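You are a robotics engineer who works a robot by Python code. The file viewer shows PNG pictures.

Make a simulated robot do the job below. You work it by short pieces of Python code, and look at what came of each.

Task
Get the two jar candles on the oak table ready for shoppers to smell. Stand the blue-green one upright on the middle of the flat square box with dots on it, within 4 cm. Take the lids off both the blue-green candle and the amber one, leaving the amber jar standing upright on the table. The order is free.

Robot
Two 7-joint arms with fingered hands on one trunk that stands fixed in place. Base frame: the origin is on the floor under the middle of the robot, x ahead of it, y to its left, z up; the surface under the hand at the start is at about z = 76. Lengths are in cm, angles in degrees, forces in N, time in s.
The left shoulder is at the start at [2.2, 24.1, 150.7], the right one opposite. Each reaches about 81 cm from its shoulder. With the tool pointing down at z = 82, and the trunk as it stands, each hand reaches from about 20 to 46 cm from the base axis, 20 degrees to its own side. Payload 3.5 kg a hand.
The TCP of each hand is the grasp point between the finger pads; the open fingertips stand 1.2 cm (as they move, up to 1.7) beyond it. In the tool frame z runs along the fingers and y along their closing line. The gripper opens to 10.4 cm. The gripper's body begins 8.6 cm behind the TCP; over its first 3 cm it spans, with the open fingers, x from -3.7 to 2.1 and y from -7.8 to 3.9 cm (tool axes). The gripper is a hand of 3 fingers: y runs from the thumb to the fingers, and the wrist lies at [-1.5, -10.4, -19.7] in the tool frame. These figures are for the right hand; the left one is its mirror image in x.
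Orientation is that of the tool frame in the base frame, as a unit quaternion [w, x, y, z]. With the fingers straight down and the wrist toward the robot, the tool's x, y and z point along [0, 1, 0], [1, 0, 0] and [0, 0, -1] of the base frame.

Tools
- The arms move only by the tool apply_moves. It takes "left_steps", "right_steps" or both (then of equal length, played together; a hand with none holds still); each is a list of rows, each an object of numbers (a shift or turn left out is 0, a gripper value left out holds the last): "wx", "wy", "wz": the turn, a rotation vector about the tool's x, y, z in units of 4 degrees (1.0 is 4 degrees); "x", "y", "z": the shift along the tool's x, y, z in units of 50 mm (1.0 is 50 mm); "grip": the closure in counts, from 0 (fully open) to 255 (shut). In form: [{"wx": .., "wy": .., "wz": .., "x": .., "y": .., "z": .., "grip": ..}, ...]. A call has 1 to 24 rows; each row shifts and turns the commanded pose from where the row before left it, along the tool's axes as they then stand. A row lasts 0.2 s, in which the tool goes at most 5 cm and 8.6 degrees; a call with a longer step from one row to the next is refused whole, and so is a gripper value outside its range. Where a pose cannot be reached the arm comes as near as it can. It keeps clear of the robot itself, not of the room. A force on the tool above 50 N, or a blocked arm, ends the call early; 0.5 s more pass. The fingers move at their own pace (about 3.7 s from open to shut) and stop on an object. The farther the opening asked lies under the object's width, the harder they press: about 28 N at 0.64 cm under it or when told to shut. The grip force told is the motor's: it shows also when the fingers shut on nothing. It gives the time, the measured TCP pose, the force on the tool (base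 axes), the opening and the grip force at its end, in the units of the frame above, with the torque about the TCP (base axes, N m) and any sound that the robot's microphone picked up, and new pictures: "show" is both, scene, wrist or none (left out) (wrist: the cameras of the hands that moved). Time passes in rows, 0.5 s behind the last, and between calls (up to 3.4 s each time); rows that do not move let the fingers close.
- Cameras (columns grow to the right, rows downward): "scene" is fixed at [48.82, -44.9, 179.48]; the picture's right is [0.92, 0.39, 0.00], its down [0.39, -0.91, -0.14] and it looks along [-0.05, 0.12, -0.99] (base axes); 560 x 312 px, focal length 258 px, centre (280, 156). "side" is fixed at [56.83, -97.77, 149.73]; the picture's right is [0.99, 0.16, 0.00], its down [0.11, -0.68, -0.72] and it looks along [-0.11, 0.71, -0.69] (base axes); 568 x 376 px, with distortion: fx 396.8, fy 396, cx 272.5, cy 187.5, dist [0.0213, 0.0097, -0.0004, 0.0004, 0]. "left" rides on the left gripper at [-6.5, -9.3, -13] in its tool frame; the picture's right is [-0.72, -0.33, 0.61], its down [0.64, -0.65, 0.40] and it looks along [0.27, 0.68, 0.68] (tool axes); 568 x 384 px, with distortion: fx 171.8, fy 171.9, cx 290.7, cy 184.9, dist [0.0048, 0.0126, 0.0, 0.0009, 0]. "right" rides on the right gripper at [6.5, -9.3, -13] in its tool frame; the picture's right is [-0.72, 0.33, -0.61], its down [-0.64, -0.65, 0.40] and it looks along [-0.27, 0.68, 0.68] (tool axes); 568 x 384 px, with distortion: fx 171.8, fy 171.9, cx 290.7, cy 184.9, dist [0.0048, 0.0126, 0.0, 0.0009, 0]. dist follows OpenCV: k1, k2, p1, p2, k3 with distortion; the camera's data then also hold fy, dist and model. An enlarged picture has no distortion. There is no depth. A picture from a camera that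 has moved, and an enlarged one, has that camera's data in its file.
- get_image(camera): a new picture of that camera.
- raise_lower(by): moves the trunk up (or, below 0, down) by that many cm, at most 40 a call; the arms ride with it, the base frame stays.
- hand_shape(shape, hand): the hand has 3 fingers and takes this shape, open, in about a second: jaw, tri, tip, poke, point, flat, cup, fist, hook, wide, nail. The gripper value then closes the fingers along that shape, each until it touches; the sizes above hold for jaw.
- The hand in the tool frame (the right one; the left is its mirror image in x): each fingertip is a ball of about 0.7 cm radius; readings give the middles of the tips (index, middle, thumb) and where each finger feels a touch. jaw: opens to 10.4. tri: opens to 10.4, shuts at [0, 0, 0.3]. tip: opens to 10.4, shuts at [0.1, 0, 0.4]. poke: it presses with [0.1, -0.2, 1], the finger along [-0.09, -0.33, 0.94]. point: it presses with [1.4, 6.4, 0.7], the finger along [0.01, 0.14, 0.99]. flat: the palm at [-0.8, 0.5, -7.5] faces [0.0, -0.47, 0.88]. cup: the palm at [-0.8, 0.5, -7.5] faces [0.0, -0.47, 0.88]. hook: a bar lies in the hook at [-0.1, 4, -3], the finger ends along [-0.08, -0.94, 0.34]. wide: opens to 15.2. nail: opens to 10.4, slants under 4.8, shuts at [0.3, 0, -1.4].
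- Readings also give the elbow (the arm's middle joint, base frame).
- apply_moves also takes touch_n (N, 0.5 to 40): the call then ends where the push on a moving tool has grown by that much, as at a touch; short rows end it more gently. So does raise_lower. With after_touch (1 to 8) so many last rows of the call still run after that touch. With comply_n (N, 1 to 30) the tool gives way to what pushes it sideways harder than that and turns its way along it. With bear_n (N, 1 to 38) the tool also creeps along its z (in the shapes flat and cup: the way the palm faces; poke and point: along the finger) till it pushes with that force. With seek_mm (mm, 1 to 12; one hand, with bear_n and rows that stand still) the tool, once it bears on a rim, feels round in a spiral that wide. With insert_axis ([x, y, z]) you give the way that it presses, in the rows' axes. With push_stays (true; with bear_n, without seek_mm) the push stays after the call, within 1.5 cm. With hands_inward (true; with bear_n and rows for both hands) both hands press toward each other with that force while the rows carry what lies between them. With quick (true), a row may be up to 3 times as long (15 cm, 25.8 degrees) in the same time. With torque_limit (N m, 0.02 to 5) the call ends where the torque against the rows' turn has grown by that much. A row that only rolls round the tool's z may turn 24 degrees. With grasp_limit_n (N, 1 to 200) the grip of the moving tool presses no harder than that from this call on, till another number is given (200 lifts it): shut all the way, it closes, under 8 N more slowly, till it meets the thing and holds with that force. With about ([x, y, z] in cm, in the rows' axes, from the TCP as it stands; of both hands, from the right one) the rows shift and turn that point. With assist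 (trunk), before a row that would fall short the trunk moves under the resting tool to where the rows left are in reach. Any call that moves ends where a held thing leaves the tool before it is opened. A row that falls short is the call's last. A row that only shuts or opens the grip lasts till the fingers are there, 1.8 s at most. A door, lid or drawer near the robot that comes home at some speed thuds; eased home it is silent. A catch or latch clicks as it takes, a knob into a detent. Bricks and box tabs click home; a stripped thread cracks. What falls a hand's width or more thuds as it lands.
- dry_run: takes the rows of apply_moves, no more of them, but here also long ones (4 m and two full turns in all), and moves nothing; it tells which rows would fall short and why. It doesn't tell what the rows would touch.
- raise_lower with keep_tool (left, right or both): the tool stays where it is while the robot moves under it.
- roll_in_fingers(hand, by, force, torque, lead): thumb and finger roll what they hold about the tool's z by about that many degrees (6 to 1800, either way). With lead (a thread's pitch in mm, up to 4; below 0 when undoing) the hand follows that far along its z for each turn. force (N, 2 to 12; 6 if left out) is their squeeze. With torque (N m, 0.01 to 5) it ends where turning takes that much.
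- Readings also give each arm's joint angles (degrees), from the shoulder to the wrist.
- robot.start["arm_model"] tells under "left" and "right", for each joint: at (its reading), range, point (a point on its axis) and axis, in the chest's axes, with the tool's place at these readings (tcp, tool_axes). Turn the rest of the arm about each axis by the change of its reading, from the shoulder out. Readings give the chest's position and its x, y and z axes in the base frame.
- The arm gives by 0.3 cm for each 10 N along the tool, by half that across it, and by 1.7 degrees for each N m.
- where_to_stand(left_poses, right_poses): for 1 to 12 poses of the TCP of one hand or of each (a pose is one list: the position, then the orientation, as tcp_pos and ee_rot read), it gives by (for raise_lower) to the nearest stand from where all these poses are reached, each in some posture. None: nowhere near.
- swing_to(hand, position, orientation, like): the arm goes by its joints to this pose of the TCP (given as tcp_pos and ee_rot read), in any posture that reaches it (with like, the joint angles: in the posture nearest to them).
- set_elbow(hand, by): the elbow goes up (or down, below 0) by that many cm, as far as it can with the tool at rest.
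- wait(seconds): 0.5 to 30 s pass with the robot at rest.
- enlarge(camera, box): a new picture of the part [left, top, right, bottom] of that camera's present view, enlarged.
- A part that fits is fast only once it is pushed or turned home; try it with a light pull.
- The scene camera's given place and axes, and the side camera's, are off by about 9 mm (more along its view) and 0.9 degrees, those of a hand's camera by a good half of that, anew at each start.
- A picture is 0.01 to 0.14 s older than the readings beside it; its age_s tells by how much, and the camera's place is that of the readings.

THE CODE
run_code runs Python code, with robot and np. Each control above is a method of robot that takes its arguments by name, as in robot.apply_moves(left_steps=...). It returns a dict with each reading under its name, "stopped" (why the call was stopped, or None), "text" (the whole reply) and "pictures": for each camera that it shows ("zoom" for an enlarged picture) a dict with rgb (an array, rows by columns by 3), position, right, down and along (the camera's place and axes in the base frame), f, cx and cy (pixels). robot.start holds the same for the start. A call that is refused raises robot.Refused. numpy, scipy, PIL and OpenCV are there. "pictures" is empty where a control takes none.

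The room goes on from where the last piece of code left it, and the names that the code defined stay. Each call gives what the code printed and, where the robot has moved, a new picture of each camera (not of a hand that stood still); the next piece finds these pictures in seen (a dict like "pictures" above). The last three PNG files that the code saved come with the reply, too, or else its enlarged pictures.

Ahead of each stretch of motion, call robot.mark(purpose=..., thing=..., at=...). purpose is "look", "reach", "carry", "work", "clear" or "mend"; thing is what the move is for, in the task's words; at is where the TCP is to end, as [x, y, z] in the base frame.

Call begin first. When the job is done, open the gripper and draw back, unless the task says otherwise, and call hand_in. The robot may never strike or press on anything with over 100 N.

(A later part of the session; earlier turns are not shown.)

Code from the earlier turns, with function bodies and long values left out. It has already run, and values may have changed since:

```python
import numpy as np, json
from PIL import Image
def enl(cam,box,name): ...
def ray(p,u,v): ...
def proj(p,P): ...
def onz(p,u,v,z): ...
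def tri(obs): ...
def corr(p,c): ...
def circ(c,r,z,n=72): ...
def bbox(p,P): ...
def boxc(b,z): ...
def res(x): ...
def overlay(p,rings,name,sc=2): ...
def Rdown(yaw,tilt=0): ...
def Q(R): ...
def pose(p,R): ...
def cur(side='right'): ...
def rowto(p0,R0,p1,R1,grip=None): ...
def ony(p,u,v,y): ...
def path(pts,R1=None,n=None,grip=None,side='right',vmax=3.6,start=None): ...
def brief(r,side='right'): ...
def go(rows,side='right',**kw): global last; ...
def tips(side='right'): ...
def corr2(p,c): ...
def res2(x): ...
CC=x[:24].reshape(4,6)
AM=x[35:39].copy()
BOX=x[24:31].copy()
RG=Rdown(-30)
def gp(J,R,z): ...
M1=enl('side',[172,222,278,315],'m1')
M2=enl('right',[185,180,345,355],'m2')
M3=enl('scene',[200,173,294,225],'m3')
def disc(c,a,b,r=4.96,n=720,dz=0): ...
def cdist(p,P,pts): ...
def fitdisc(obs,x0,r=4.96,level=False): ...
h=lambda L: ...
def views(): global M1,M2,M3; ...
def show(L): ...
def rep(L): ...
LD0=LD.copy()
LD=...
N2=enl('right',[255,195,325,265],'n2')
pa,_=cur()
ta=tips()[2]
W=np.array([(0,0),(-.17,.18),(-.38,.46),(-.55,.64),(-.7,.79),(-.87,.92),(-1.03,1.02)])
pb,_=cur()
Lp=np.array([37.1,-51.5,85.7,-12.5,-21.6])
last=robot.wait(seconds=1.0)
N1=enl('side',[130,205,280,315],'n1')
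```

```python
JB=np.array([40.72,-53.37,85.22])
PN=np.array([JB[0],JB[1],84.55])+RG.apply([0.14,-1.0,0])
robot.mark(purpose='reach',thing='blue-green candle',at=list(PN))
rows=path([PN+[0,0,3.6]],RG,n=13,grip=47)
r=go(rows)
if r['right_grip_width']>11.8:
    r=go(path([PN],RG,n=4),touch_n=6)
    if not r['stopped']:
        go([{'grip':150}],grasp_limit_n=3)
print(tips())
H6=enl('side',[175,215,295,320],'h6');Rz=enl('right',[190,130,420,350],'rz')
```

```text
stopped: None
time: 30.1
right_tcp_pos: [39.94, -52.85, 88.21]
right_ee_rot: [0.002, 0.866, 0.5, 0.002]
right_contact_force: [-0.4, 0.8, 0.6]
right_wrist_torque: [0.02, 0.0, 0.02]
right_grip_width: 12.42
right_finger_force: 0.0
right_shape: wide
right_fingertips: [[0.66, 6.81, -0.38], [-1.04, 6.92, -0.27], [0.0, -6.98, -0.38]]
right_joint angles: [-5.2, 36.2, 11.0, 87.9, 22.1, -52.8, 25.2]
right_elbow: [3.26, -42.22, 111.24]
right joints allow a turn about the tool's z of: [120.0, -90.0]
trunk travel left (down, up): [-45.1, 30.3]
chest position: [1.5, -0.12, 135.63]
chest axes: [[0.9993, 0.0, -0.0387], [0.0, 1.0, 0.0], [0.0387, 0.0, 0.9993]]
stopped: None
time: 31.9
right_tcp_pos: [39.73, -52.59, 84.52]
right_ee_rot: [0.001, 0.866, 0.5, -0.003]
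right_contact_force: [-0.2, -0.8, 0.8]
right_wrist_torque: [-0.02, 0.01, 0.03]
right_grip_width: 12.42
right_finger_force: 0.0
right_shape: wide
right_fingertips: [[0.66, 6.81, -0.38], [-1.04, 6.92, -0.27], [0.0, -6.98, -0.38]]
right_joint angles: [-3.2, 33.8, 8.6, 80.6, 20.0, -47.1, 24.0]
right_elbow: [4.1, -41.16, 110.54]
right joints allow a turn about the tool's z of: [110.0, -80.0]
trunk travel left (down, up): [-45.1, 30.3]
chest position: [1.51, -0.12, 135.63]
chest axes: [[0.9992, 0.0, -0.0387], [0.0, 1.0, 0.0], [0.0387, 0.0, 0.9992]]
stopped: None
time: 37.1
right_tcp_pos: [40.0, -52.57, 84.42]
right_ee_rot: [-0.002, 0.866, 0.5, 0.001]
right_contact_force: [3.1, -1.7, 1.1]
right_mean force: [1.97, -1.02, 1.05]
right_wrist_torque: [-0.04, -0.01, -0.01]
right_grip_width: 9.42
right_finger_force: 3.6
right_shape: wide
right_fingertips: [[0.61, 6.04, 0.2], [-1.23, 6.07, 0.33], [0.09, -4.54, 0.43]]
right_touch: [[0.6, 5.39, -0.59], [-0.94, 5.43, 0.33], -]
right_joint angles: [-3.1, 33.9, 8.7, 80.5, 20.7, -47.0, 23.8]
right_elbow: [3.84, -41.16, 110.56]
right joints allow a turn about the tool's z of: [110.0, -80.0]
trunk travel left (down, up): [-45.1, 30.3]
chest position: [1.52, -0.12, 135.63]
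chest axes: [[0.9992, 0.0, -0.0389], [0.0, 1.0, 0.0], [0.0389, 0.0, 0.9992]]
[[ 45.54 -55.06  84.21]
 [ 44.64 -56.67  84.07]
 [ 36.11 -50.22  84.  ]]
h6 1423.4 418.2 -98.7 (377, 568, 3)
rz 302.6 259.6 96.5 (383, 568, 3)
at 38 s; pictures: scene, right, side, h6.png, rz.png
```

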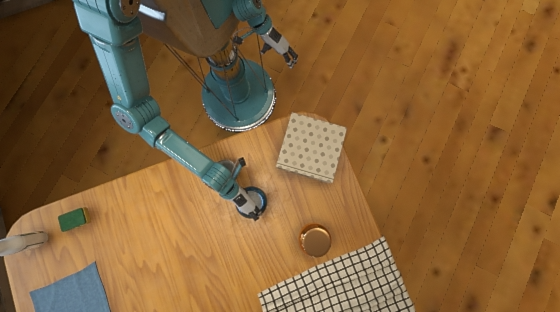

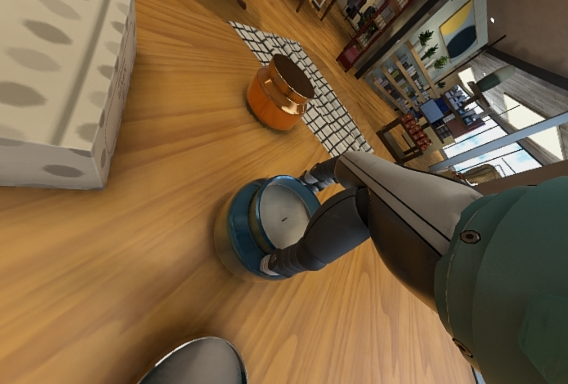

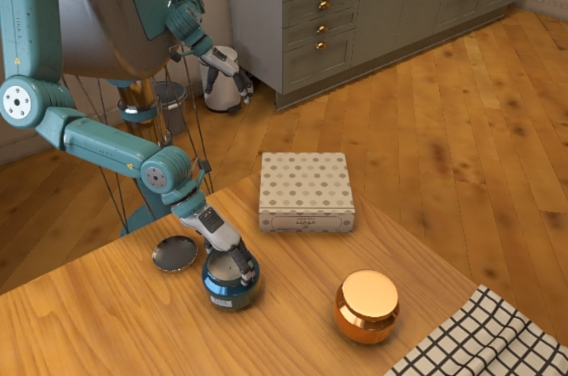

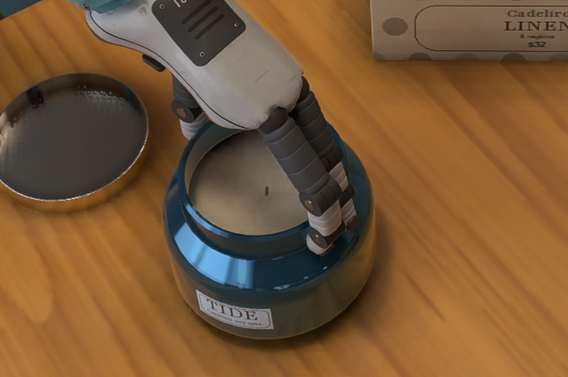

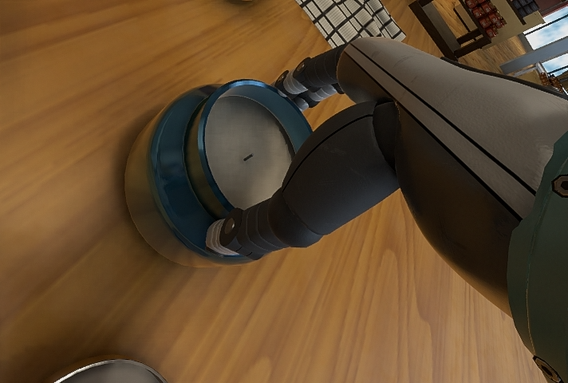

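```python
go([{'grip':150},{},{},{}],grasp_limit_n=30);print(tips())
RBX=Rdown(-10)
PX=np.array([BOX[0],BOX[1],84.45+6.85])+RBX.apply([0.14,-.7,0])
p,R=cur()
rows=path([p+[0,0,10],PX+[0,0,3.2],PX+[0,0,1]],RBX)
print(len(rows),robot.dry_run(right_steps=rows)['text'])
Rz=enl('right',[190,140,360,300],'rz');H6=enl('side',[175,215,295,320],'h6')
```

```text
stopped: None
time: 40.8
right_tcp_pos: [40.0, -52.64, 84.71]
right_ee_rot: [0.002, 0.866, 0.5, 0.003]
right_contact_force: [3.4, -2.2, 2.6]
right_mean force: [2.74, -1.84, 1.38]
right_wrist_torque: [-0.09, -0.37, 0.0]
right_grip_width: 8.75
right_finger_force: 27.8
right_shape: wide
right_fingertips: [[0.71, 5.81, 0.36], [-1.17, 5.59, 0.46], [0.04, -4.28, 0.42]]
right_touch: [[0.63, 5.18, -0.4], [-0.97, 5.2, 0.32], [-0.01, -3.85, 0.36]]
right_joint angles: [-3.3, 33.9, 8.9, 80.7, 20.4, -46.4, 23.9]
right_elbow: [3.87, -41.4, 110.72]
right joints allow a turn about the tool's z of: [110.0, -80.0]
trunk travel left (down, up): [-45.1, 30.3]
chest position: [1.38, -0.05, 135.68]
chest axes: [[0.9992, 0.0, -0.0389], [0.0, 1.0, 0.0001], [0.0389, -0.0001, 0.9992]]
[[ 45.39 -54.93  84.39]
 [ 44.26 -56.45  84.28]
 [ 36.32 -50.47  84.26]]
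16 every row is in reach
right fingertips at the last pose, as now bent (base frame): [[58.1, -25.1, 91.6], [57.6, -27.0, 91.5], [48.0, -24.1, 91.6]]
rz 412.9 321.6 107.6 (383, 568, 3)
h6 1423.4 418.2 -98.7 (377, 568, 3)
at 41 s; pictures: scene, right, side, rz.png, h6.png
```

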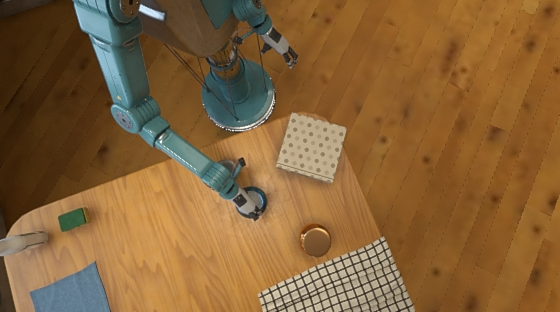

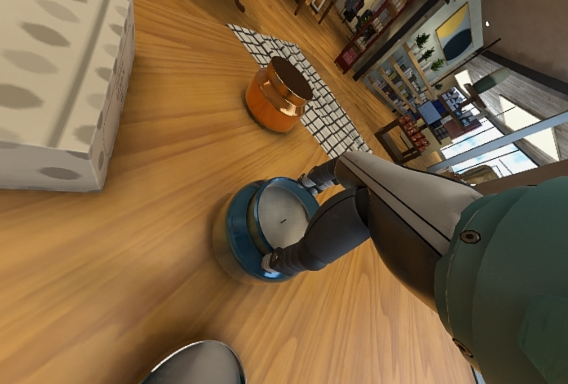

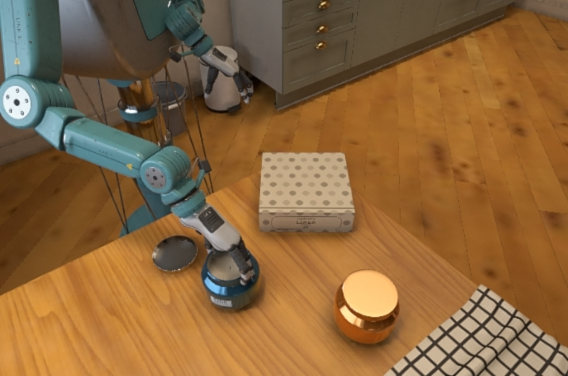

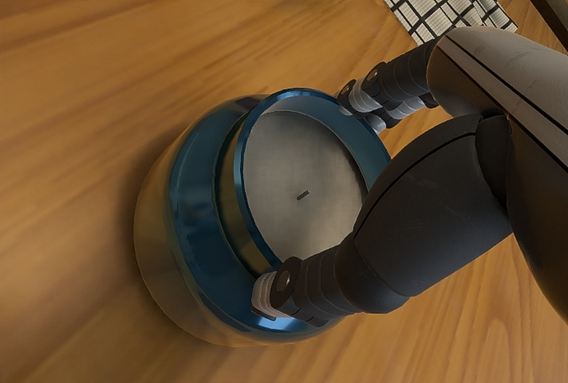

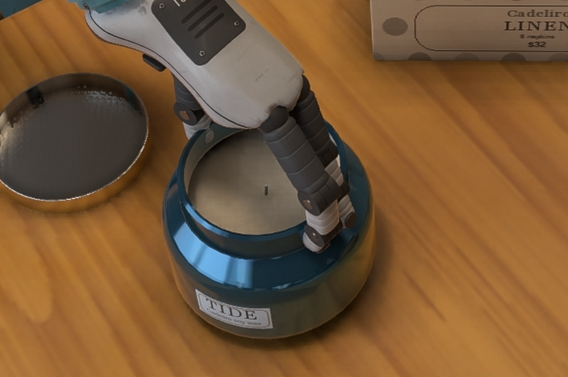

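```python
Rz0=Rz
robot.mark(purpose='carry',thing='blue-green candle',at=list(PX))
go([{'z':-d/5} for d in (.15,.25,.3,.3,.2,0,0,0)]);print(tips())
Rz=enl('right',[190,140,360,300],'rz');H6=enl('side',[175,215,295,320],'h6')
```

```text
stopped: None
time: 42.6
right_tcp_pos: [39.94, -52.77, 85.67]
right_ee_rot: [-0.004, 0.866, 0.501, -0.001]
right_contact_force: [0.0, 0.3, -7.7]
right_mean force: [-0.01, 0.16, -7.34]
right_wrist_torque: [0.01, 0.0, 0.01]
right_grip_width: 7.0
right_finger_force: 28.1
right_shape: wide
right_fingertips: [[0.72, 5.49, 0.37], [-1.3, 5.28, 0.53], [0.02, -4.6, 0.29]]
right_touch: [[0.69, 4.91, -0.06], [-1.03, 4.94, 0.51], [0.04, -4.1, 0.23]]
right_joint angles: [-3.7, 34.8, 9.3, 82.9, 21.3, -49.3, 24.1]
right_elbow: [3.68, -41.64, 111.2]
right joints allow a turn about the tool's z of: [120.0, -80.0]
trunk travel left (down, up): [-45.1, 30.3]
chest position: [1.4, -0.1, 135.67]
chest axes: [[0.9992, 0.0, -0.0391], [0.0, 1.0, 0.0005], [0.0391, -0.0005, 0.9992]]
[[ 45.06 -54.88  85.26]
 [ 43.87 -56.53  85.1 ]
 [ 35.96 -50.46  85.42]]
rz 412.9 321.6 107.6 (383, 568, 3)
h6 1423.4 418.2 -98.7 (377, 568, 3)
at 43 s; pictures: scene, right, side, rz.png, h6.png
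```

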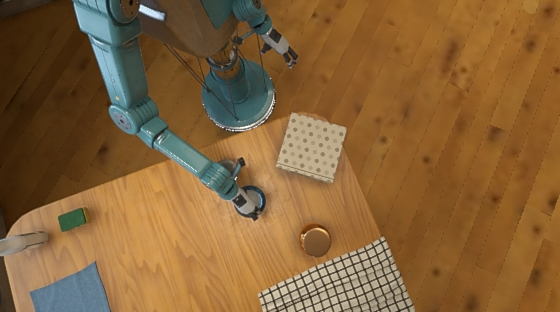

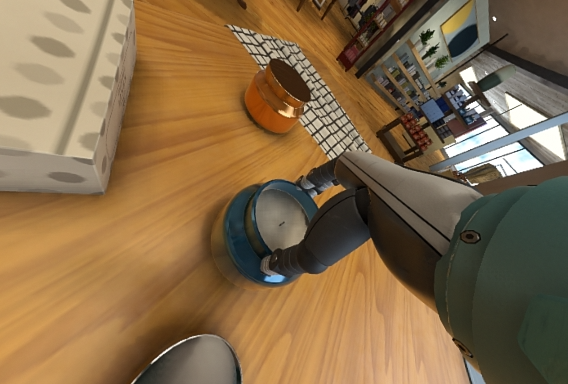

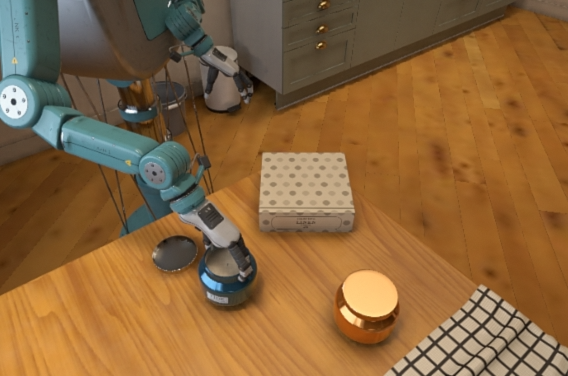

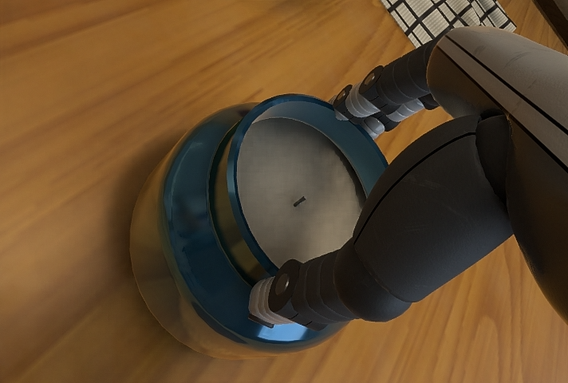

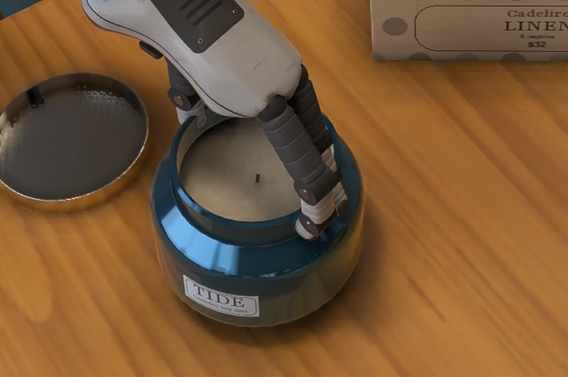

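```python
Rz1=Rz
last=robot.wait(seconds=1.5);brief(last)
Rz=enl('right',[190,140,360,300],'rz')
d=np.abs(Rz['rgb'].astype(int)-Rz1['rgb'].astype(int)).sum(2);Image.fromarray(np.clip(d*2,0,255).astype(np.uint8)).save('diff.png')
```

```text
stopped: None
time: 44.1
right_tcp_pos: [39.95, -52.77, 85.67]
right_ee_rot: [-0.003, 0.866, 0.501, -0.001]
right_contact_force: [0.3, -0.6, -7.0]
right_mean force: [-0.02, 0.01, -7.63]
right_wrist_torque: [0.02, 0.01, -0.02]
right_grip_width: 7.0
right_finger_force: 27.6
right_shape: wide
right_fingertips: [[0.72, 5.49, 0.37], [-1.3, 5.28, 0.53], [-0.02, -4.47, 0.29]]
right_touch: [[0.6, 4.92, -0.14], [-0.9, 4.92, 0.51], [0.12, -4.11, 0.18]]
right_joint angles: [-3.7, 34.7, 9.3, 82.9, 21.3, -49.3, 24.1]
right_elbow: [3.68, -41.64, 111.2]
trunk travel left (down, up): [-45.1, 30.3]
chest position: [1.4, -0.1, 135.67]
chest axes: [[0.9992, 0.0, -0.0391], [0.0, 1.0, 0.0005], [0.0391, -0.0005, 0.9992]]
rz 412.9 321.6 107.6 (383, 568, 3)
at 44 s; pictures: scene, side, rz.png, diff.png
```

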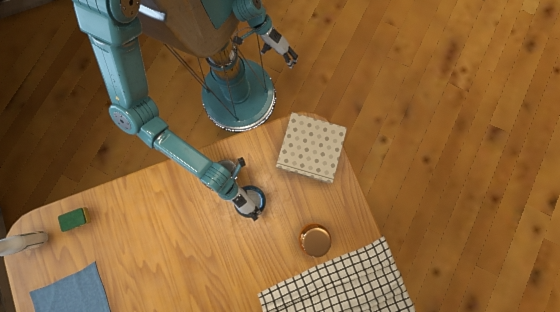

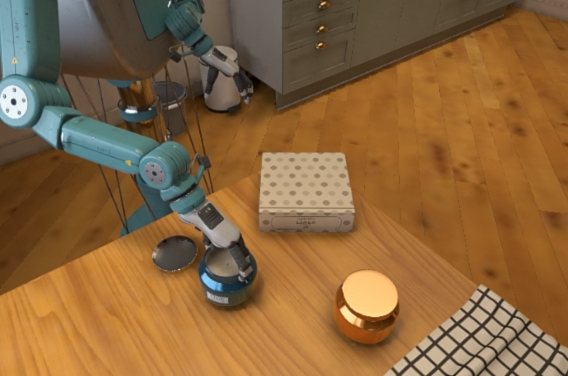

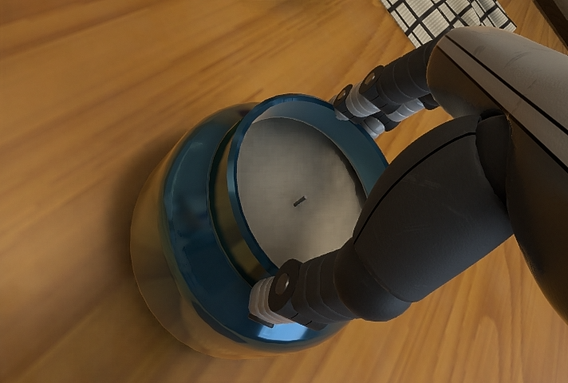

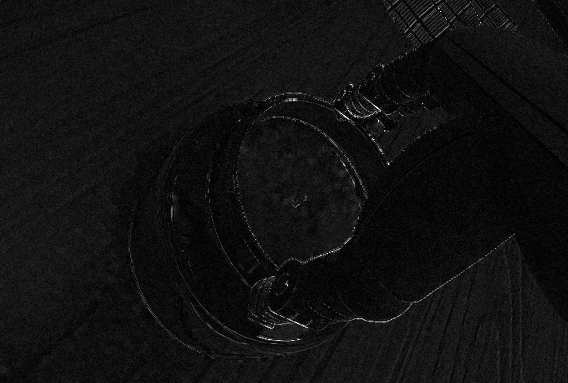

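```python
PX=np.array([BOX[0],BOX[1],91.5])+RBX.apply([0.14,-.45,0])
p,R=cur();dh=PX-p;dh[2]=0;dh/=np.linalg.norm(dh)
top=94.6
rows=path([[p[0],p[1],top],np.r_[p[:2]+dh[:2]*12,top],[PX[0],PX[1],top],PX+[0,0,1]],RBX,n=22)
print(path.X);dr=robot.dry_run(right_steps=rows)['text'];print(dr)
ok=all(X[2]>93.3 for X in path.X if -44.5<X[1]<-30)
if ok and 'every row' in dr:
    robot.mark(purpose='carry',thing='blue-green candle',at=list(PX))
    r=go(rows)
    if not r['stopped']:
        r=go([{'z':.25/5}]*8,touch_n=5)
    H6=enl('side',[240,110,380,245],'h6');Rz=enl('right',[190,140,360,300],'rz')
```

```text
[[ 39.95 -52.77  85.67]
 [ 39.95 -52.77  85.9 ]
 [ 39.96 -52.76  86.55]
 [ 39.98 -52.7   87.58]
 [ 40.05 -52.54  88.93]
 [ 40.21 -52.19  90.55]
 [ 40.55 -51.45  92.29]
 [ 41.16 -50.09  93.79]
 [ 42.05 -48.13  94.54]
 [ 43.05 -45.92  94.6 ]
 [ 44.09 -43.63  94.6 ]
 [ 45.15 -41.3   94.6 ]
 [ 46.2  -38.97  94.6 ]
 [ 47.24 -36.68  94.6 ]
 [ 48.24 -34.46  94.6 ]
 [ 49.19 -32.37  94.59]
 [ 50.07 -30.42  94.53]
 [ 50.86 -28.68  94.38]
 [ 51.54 -27.18  94.13]
 [ 52.08 -25.98  93.76]
 [ 52.45 -25.16  93.26]
 [ 52.6  -24.84  92.72]
 [ 52.61 -24.82  92.5 ]]
every row is in reach
right fingertips at the last pose, as now bent (base frame): [[58.1, -25.0, 92.0], [57.6, -26.8, 92.0], [48.1, -23.9, 92.1]]
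stopped: None
time: 49.0
right_tcp_pos: [52.69, -24.68, 92.45]
right_ee_rot: [0.0, 0.764, 0.645, -0.001]
right_contact_force: [-0.6, 0.2, -7.8]
right_wrist_torque: [-0.01, 0.08, 0.0]
right_grip_width: 6.99
right_finger_force: 26.3
right_shape: wide
right_fingertips: [[0.71, 5.9, 0.37], [-1.08, 5.67, 0.44], [0.06, -4.29, 0.3]]
right_touch: [[0.67, 5.19, -0.33], [-0.97, 5.31, 0.31], [0.12, -3.78, 0.37]]
right_joint angles: [21.1, 17.2, -18.8, 89.7, 4.6, -69.5, 29.4]
right_elbow: [15.28, -32.07, 109.12]
right joints allow a turn about the tool's z of: [100.0, -100.0]
trunk travel left (down, up): [-45.1, 30.3]
chest position: [1.43, -0.07, 135.67]
chest axes: [[0.9992, 0.0, -0.0393], [0.0, 1.0, 0.0002], [0.0393, -0.0002, 0.9992]]
stopped: stopped in row 6 (right hand): the force on the tool changed by as much as was asked; the commanded pose now lies on the row's line, as far along as the tool got
time: 50.6
right_tcp_pos: [52.62, -24.68, 91.8]
right_ee_rot: [0.002, 0.765, 0.644, 0.001]
right_contact_force: [-0.7, 0.1, -5.0]
right_wrist_torque: [-0.04, -0.03, 0.0]
right_grip_width: 6.79
right_finger_force: 25.9
right_shape: wide
right_fingertips: [[0.71, 5.9, 0.37], [-1.25, 5.74, 0.3], [0.11, -4.2, 0.37]]
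right_touch: [[0.54, 5.25, -0.41], [-0.93, 5.28, 0.29], [0.06, -3.72, 0.26]]
right_joint angles: [20.6, 17.0, -18.9, 88.7, 4.1, -68.0, 29.6]
right_elbow: [15.06, -31.62, 108.91]
right joints allow a turn about the tool's z of: [100.0, -100.0]
trunk travel left (down, up): [-45.1, 30.3]
chest position: [1.38, -0.05, 135.67]
chest axes: [[0.9992, 0.0, -0.0389], [0.0, 1.0, 0.0001], [0.0389, -0.0001, 0.9992]]
stopped in row 6 (right hand): the force on the tool changed by as much as was asked; the commanded pose now lies on the row's line, as far along as the tool got
h6 1105.2 179.8 215.9 (377, 568, 3)
rz 412.9 321.6 107.6 (383, 568, 3)
at 51 s; pictures: scene, right, side, h6.png, rz.png
```

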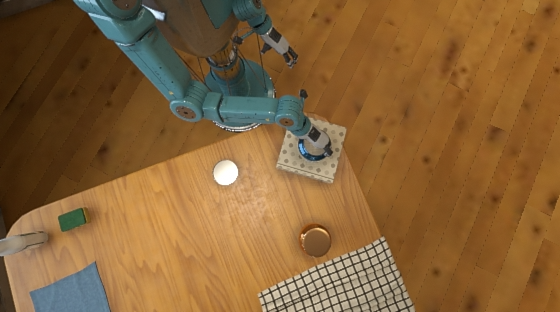

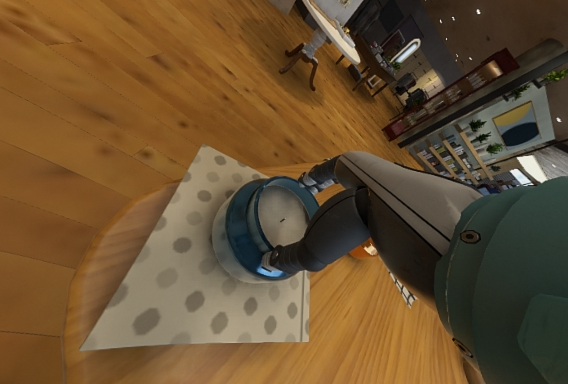

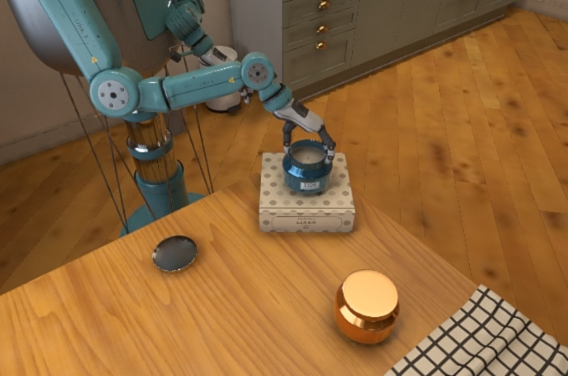

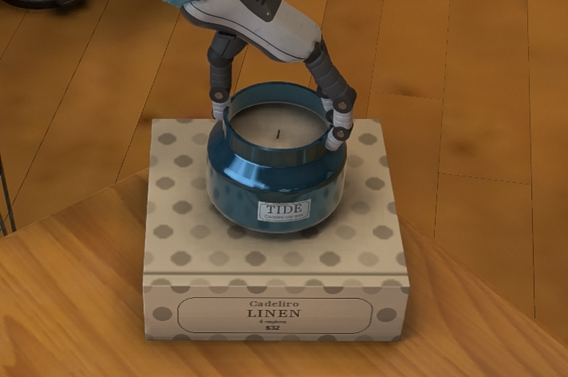

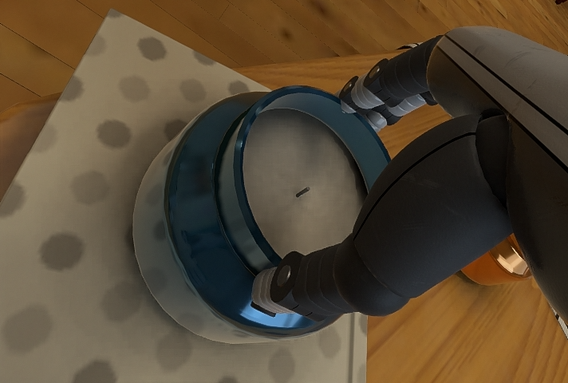

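```python
robot.mark(purpose='clear',thing='blue-green candle',at=[52.6,-24.7,96.5])
r=go([{'z':.12/5},{'z':.1/5},{'grip':35}])
if r['right_grip_width']>12.3 and not r['stopped']:
    p,R=cur()
    rows=path([[p[0],p[1],97],[55,-31,97],[60,-44,96]],Rdown(-25))
    print(path.X);dr=robot.dry_run(right_steps=rows)['text'];print(dr)
    if 'every row' in dr:
        robot.mark(purpose='reach',thing='lid of the amber candle',at=[67.8,-56.3,85])
        go(rows)
H6=enl('side',[240,110,380,245],'h6');T3b=enl('scene',[235,103,390,190],'t3')
```

```text
stopped: None
time: 52.7
right_tcp_pos: [52.62, -24.79, 91.35]
right_ee_rot: [0.001, 0.765, 0.644, 0.0]
right_contact_force: [0.1, 0.6, 0.3]
right_wrist_torque: [-0.01, 0.05, -0.01]
right_grip_width: 14.65
right_finger_force: 0.0
right_shape: wide
right_fingertips: [[0.58, 8.38, -1.59], [-1.11, 8.27, -1.34], [0.06, -7.37, -0.61]]
right_joint angles: [20.6, 16.9, -18.9, 88.0, 4.1, -67.4, 29.6]
right_elbow: [15.18, -31.92, 108.91]
right joints allow a turn about the tool's z of: [100.0, -100.0]
trunk travel left (down, up): [-45.1, 30.3]
chest position: [1.35, -0.04, 135.67]
chest axes: [[0.9992, 0.0, -0.0387], [0.0, 1.0, 0.0], [0.0387, 0.0, 0.9992]]
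[[ 52.62 -24.79  91.35]
 [ 52.62 -24.8   91.92]
 [ 52.67 -24.93  93.49]
 [ 52.94 -25.63  95.7 ]
 [ 53.82 -27.92  97.  ]
 [ 54.98 -30.95  96.89]
 [ 56.18 -34.08  96.71]
 [ 57.35 -37.1   96.51]
 [ 58.39 -39.81  96.32]
 [ 59.23 -42.    96.15]
 [ 59.79 -43.47  96.04]
 [ 60.   -44.    96.  ]]
every row is in reach
right fingertips at the last pose, as now bent (base frame): [[67.5, -46.9, 97.5], [66.8, -48.5, 97.2], [53.2, -40.8, 96.6]]
stopped: None
time: 55.6
right_tcp_pos: [59.75, -44.03, 96.1]
right_ee_rot: [-0.002, 0.844, 0.536, -0.003]
right_contact_force: [-0.2, -1.0, 0.3]
right_wrist_torque: [0.01, 0.03, 0.0]
right_grip_width: 13.23
right_finger_force: 0.2
right_shape: wide
right_fingertips: [[0.56, 7.3, -0.57], [-1.11, 7.22, -0.48], [-0.01, -7.34, -0.58]]
right_joint angles: [39.3, 25.3, -7.7, 59.7, 12.3, -61.8, 21.2]
right_elbow: [22.25, -36.62, 115.5]
right joints allow a turn about the tool's z of: [60.0, -50.0]
trunk travel left (down, up): [-45.1, 30.3]
chest position: [1.35, -0.04, 135.67]
chest axes: [[0.9993, 0.0, -0.0387], [0.0, 1.0, 0.0], [0.0387, 0.0, 0.9993]]
h6 1105.2 179.8 215.9 (377, 568, 3)
t3 926.8 163.4 190.1 (312, 560, 3)
at 56 s; pictures: scene, right, side, h6.png, t3.png
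```

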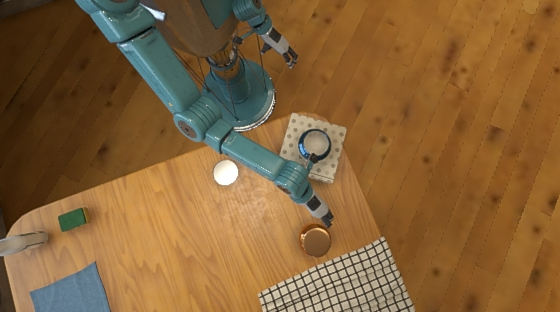

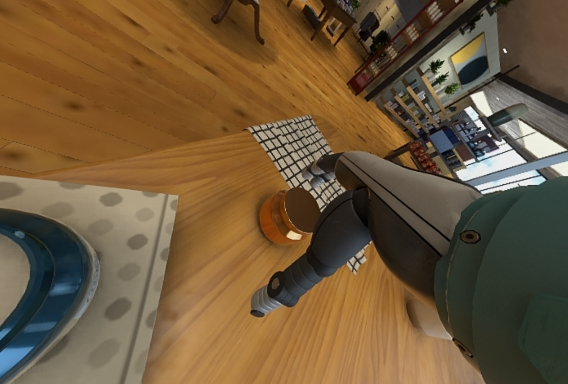

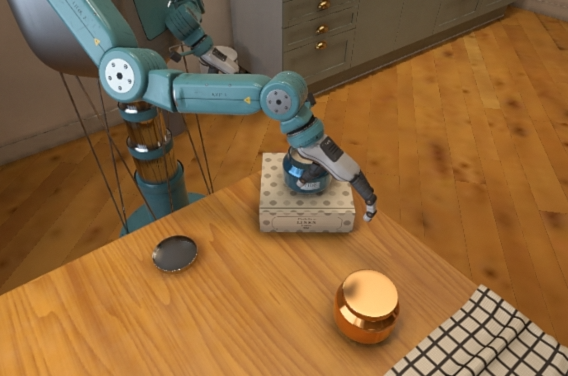

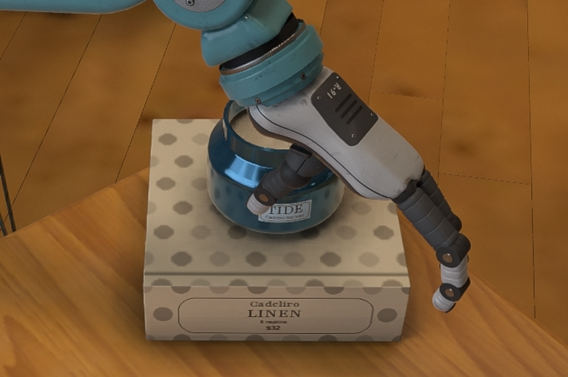

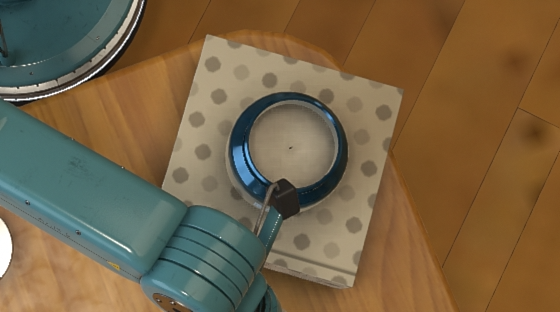

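```python
print('jar',onz(corr2(T3b,CC[1]),290,148,90.4),'box',BOX[:2])
p,R=cur();RA_=Rdown(-25)
for tgt in ([66.9,-55.7,85],[66.9,-55.7,90],[68.5,-56.5,90],[70,-57,90],[52,-56,77.5]):
    print(tgt,robot.dry_run(right_steps=[rowto(p,R,tgt,RA_)])['text'].split('\n')[0])
```

```text
jar [ 53.45 -25.22  90.4 ] box [ 53.03 -25.03]
[66.9, -55.7, 85] right hand would fall short: row 1 (row 1: the arm is stretched; short by 11.2 cm and 0.0 degrees; the last pose is in reach with the trunk moved by -30.0 cm; with assist the robot looks for a place from which the rows are in reach)
[66.9, -55.7, 90] right hand would fall short: row 1 (row 1: the arm is stretched; short by 8.7 cm and 0.0 degrees; the last pose is in reach with the trunk moved by -30.0 cm; with assist the robot looks for a place from which the rows are in reach)
[68.5, -56.5, 90] right hand would fall short: row 1 (row 1: the arm is stretched; short by 10.3 cm and 0.0 degrees; the last pose is in reach with the trunk moved by -35.0 cm; with assist the robot looks for a place from which the rows are in reach)
[70, -57, 90] right hand would fall short: row 1 (row 1: the arm is stretched; short by 11.7 cm and 0.0 degrees; the last pose is in reach with the trunk moved by -25.0 cm; with assist the robot looks for a place from which the rows are in reach)
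[52, -56, 77.5] right hand would fall short: row 1 (row 1: the arm is stretched; short by 6.7 cm and 0.0 degrees; the last pose is in reach with the trunk moved by -15.0 cm; with assist the robot looks for a place from which the rows are in reach)
at 56 s; pictures: scene, side
```

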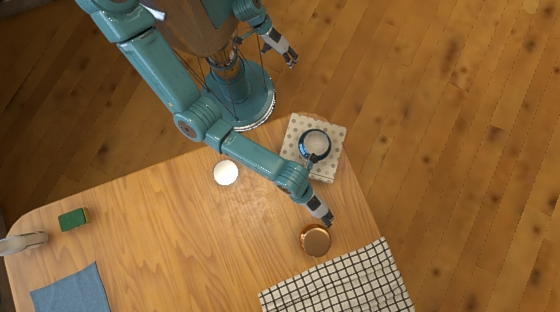

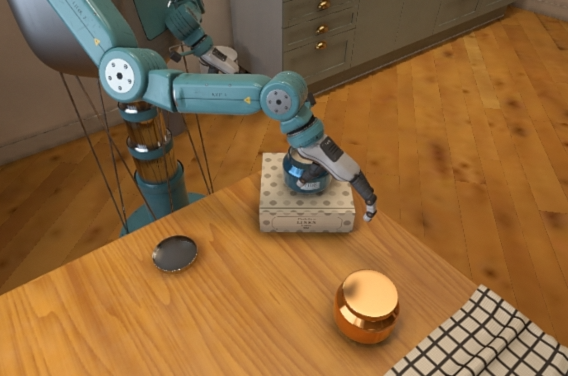

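```python
robot.mark(purpose='reach',thing='lid of the amber candle',at=[67.0,-55.8,84.8])
last=robot.raise_lower(by=-30,keep_tool='right');print(last['stopped'],last['text'])
p,R=cur()
for tgt in ([66.9,-55.7,85],[66.9,-55.7,90],[68.5,-56.5,90],[70,-57,90],[52,-56,77.5]):
    print(tgt,robot.dry_run(right_steps=[rowto(p,R,tgt,RA_)])['text'].split('\n')[0])
```

```text
None time: 60.7
left_tcp_pos: [25.33, -1.23, 55.4]
left_ee_rot: [-0.09, 0.702, 0.701, -0.089]
left_contact_force: [0.8, 0.3, 0.2]
left_wrist_torque: [-0.02, 0.0, -0.02]
left_grip_width: 10.36
left_finger_force: 0.0
left_shape: jaw
left_fingertips: [[-0.64, 5.78, 0.25], [1.12, 5.87, 0.35], [0.02, -5.92, 0.2]]
left_joint angles: [10.7, 9.3, -68.9, 111.0, -22.7, -91.8, 66.5]
left_elbow: [9.91, 26.53, 74.94]
right_tcp_pos: [59.76, -44.01, 96.31]
right_ee_rot: [0.001, 0.845, 0.535, -0.001]
right_contact_force: [0.2, 0.8, 0.5]
right_wrist_torque: [0.01, 0.03, 0.0]
right_grip_width: 13.23
right_finger_force: 0.1
right_shape: wide
right_fingertips: [[0.56, 7.3, -0.57], [-1.15, 7.24, -0.49], [-0.01, -7.34, -0.58]]
right_joint angles: [70.6, 37.2, -2.6, 96.9, 23.3, -114.9, 20.5]
right_elbow: [33.11, -42.14, 93.46]
trunk travel left (down, up): [-15.1, 60.3]
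chest position: [9.85, 0.04, 105.7]
chest axes: [[0.9609, 0.0, -0.2768], [0.0, 1.0, 0.0], [0.2768, 0.0, 0.9609]]
the left hand was carried 3.0 cm aside
[66.9, -55.7, 85] every row is in reach
[66.9, -55.7, 90] every row is in reach
[68.5, -56.5, 90] every row is in reach
[70, -57, 90] every row is in reach
[52, -56, 77.5] every row is in reach
at 61 s; pictures: scene, left, side
```

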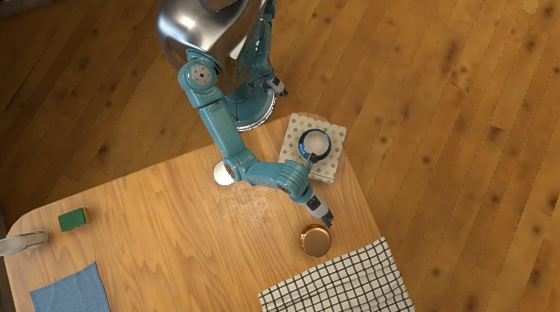

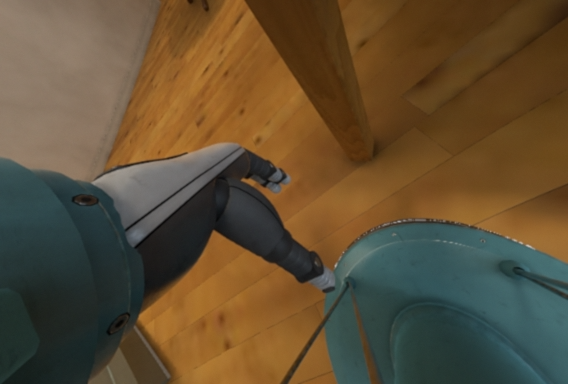

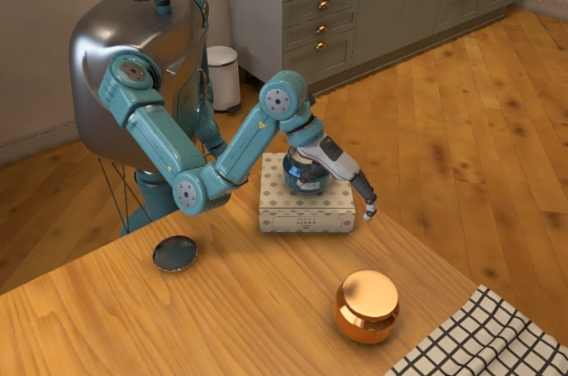

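```python
RA_=Rdown(-25,-2)
PA=np.array([AM[0],AM[1],84.45])+Rdown(-25).apply([0.14,-1.4,0])
robot.mark(purpose='reach',thing='lid of the amber candle',at=list(PA))
rows=path([PA+[0,0,7],PA+[0,0,3.6]],RA_,grip=18)
dr=robot.dry_run(right_steps=rows)['text'];print(PA,dr)
if 'every row' in dr: go(rows)
print(tips())
A1=enl('right',[185,140,345,310],'a1');A2=enl('side',[300,245,430,355],'a2')
prof=[(4.97,85.47),(4.97,84.05),(5.9,82.0),(5.9,77.0)]
overlay(corr2(A1,CC[3]),[circ(AM,r,z) for r,z in prof]+[tips()],'a1')
overlay(corr2(A2,CC[0]),[circ(AM,r,z) for r,z in prof]+[tips()],'a2')
```

```text
[ 66.62 -55.54  84.45] every row is in reach
right fingertips at the last pose, as now bent (base frame): [[73.6, -58.0, 88.2], [72.9, -59.6, 88.1], [60.1, -52.4, 88.7]]
stopped: None
time: 62.5
right_tcp_pos: [66.77, -55.34, 87.91]
right_ee_rot: [-0.015, 0.843, 0.537, -0.009]
right_contact_force: [-0.1, -0.4, -0.1]
right_wrist_torque: [0.0, 0.01, -0.02]
right_grip_width: 14.12
right_finger_force: 0.1
right_shape: wide
right_fingertips: [[0.59, 7.73, -1.04], [-1.03, 7.67, -0.89], [0.05, -7.9, -0.95]]
right_joint angles: [76.9, 39.0, -4.2, 57.0, 22.5, -85.4, 4.5]
right_elbow: [34.31, -42.83, 96.05]
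right joints allow a turn about the tool's z of: [60.0, -40.0]
trunk travel left (down, up): [-15.1, 60.3]
chest position: [9.87, 0.04, 105.69]
chest axes: [[0.9609, 0.0, -0.277], [0.0, 1.0, 0.0], [0.277, 0.0, 0.9609]]
[[ 74.05 -58.09  88.68]
 [ 73.31 -59.53  88.53]
 [ 59.67 -51.97  89.14]]
a1 389.1 341.8 101.4 (383, 568, 3)
a2 1360.4 -31.9 -196.8 (377, 568, 3)
at 62 s; pictures: scene, right, side, a1.png, a2.png
```

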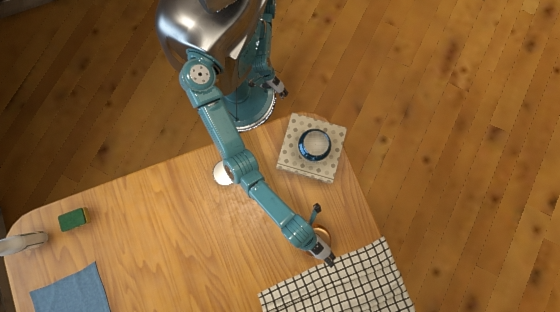

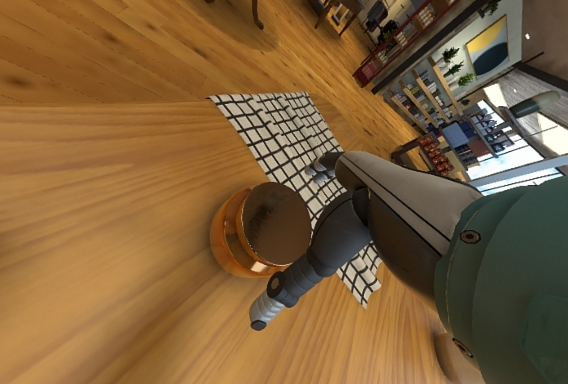

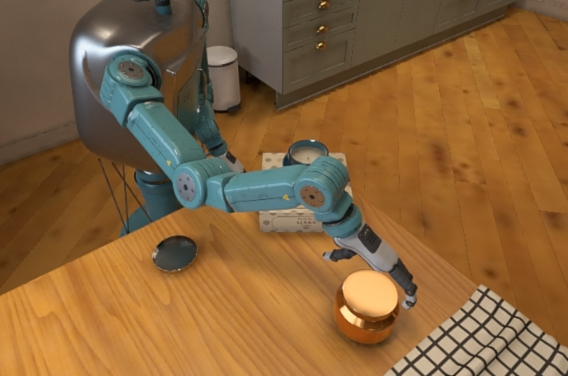

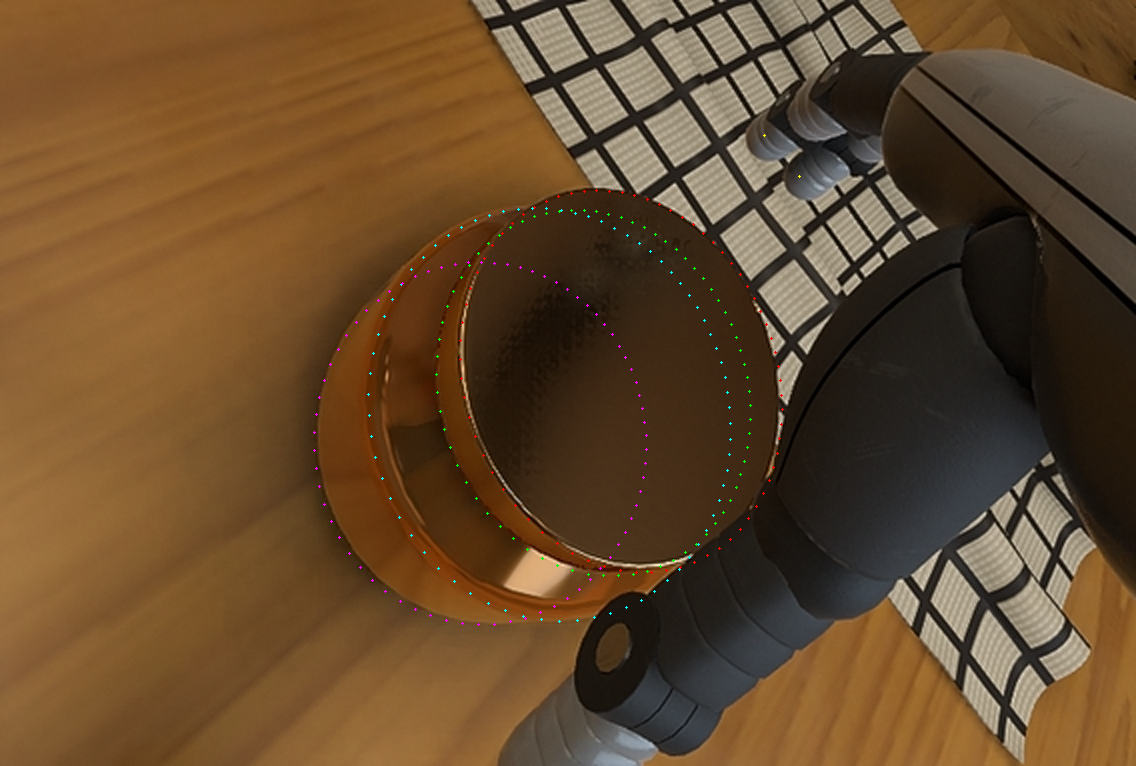

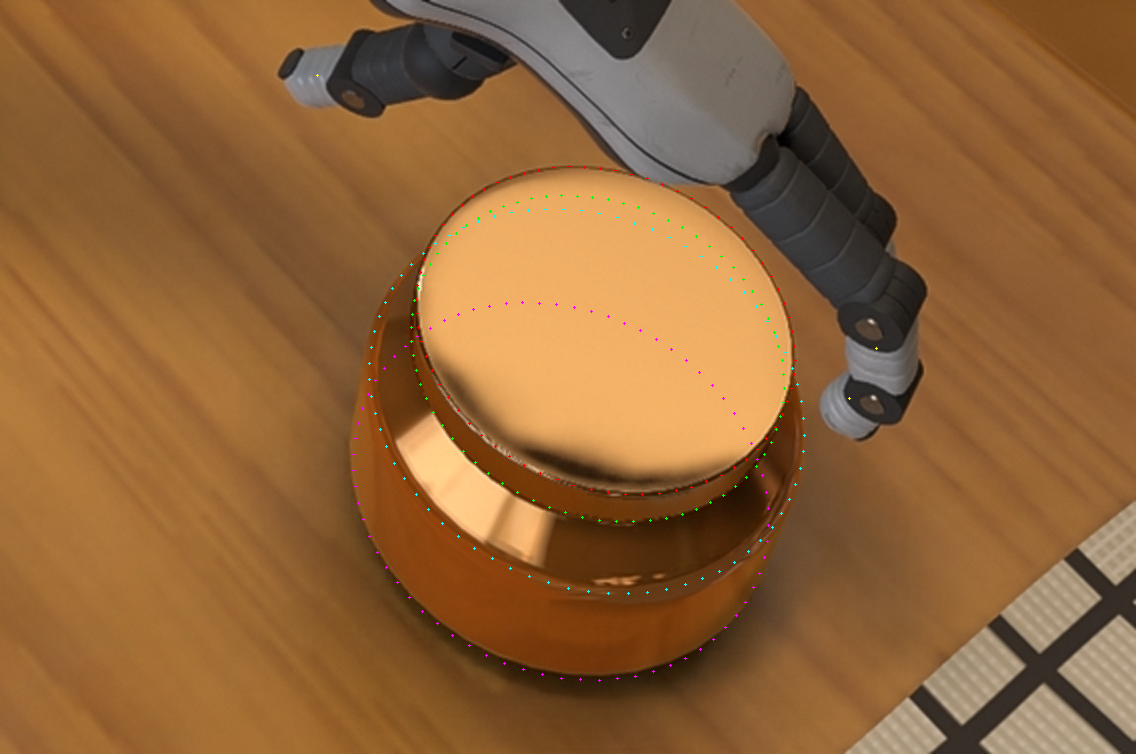

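```python
r=go(path([PA],RA_,n=4,start=(PA+[0,0,3.6],RA_)),touch_n=6)
if not r['stopped']:
    go([{'grip':155}],grasp_limit_n=3)
print(tips())
Rz=enl('right',[190,140,360,300],'rz');A2=enl('side',[300,245,430,355],'a2')
```

```text
stopped: None
time: 64.4
right_tcp_pos: [66.88, -55.56, 84.27]
right_ee_rot: [-0.014, 0.843, 0.537, -0.008]
right_contact_force: [-1.5, 0.0, -0.7]
right_wrist_torque: [0.02, 0.02, 0.0]
right_grip_width: 14.12
right_finger_force: 0.0
right_shape: wide
right_fingertips: [[0.59, 7.73, -1.04], [-1.03, 7.67, -0.89], [0.05, -7.9, -0.95]]
right_joint angles: [72.2, 38.6, -3.0, 57.1, 22.9, -81.3, 4.8]
right_elbow: [33.04, -42.92, 94.48]
right joints allow a turn about the tool's z of: [60.0, -40.0]
trunk travel left (down, up): [-15.1, 60.3]
chest position: [9.86, 0.04, 105.69]
chest axes: [[0.9609, 0.0, -0.2769], [0.0, 1.0, 0.0], [0.2769, 0.0, 0.9609]]
stopped: None
time: 68.8
right_tcp_pos: [66.9, -55.56, 84.28]
right_ee_rot: [-0.014, 0.843, 0.537, -0.008]
right_contact_force: [1.6, -0.4, 1.0]
right_mean force: [1.01, -0.48, 0.55]
right_wrist_torque: [-0.01, 0.01, 0.04]
right_grip_width: 10.13
right_finger_force: 3.2
right_shape: wide
right_fingertips: [[0.61, 6.64, -0.22], [-1.07, 6.41, 0.19], [0.01, -4.84, 0.27]]
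right_touch: [[0.6, 5.88, -1.01], [-1.13, 5.71, 0.14], [-0.15, -4.2, -0.04]]
right_joint angles: [72.2, 38.6, -3.0, 57.1, 22.9, -81.3, 4.8]
right_elbow: [33.04, -42.92, 94.48]
right joints allow a turn about the tool's z of: [60.0, -40.0]
trunk travel left (down, up): [-15.1, 60.3]
chest position: [9.86, 0.04, 105.69]
chest axes: [[0.9609, 0.0, -0.277], [0.0, 1.0, 0.0], [0.277, 0.0, 0.9609]]
[[ 73.18 -57.82  84.29]
 [ 72.25 -59.23  83.88]
 [ 62.51 -53.5   84.17]]
rz 412.9 321.6 107.6 (383, 568, 3)
a2 1360.4 -31.9 -196.8 (377, 568, 3)
at 69 s; pictures: scene, right, side, rz.png, a2.png
```

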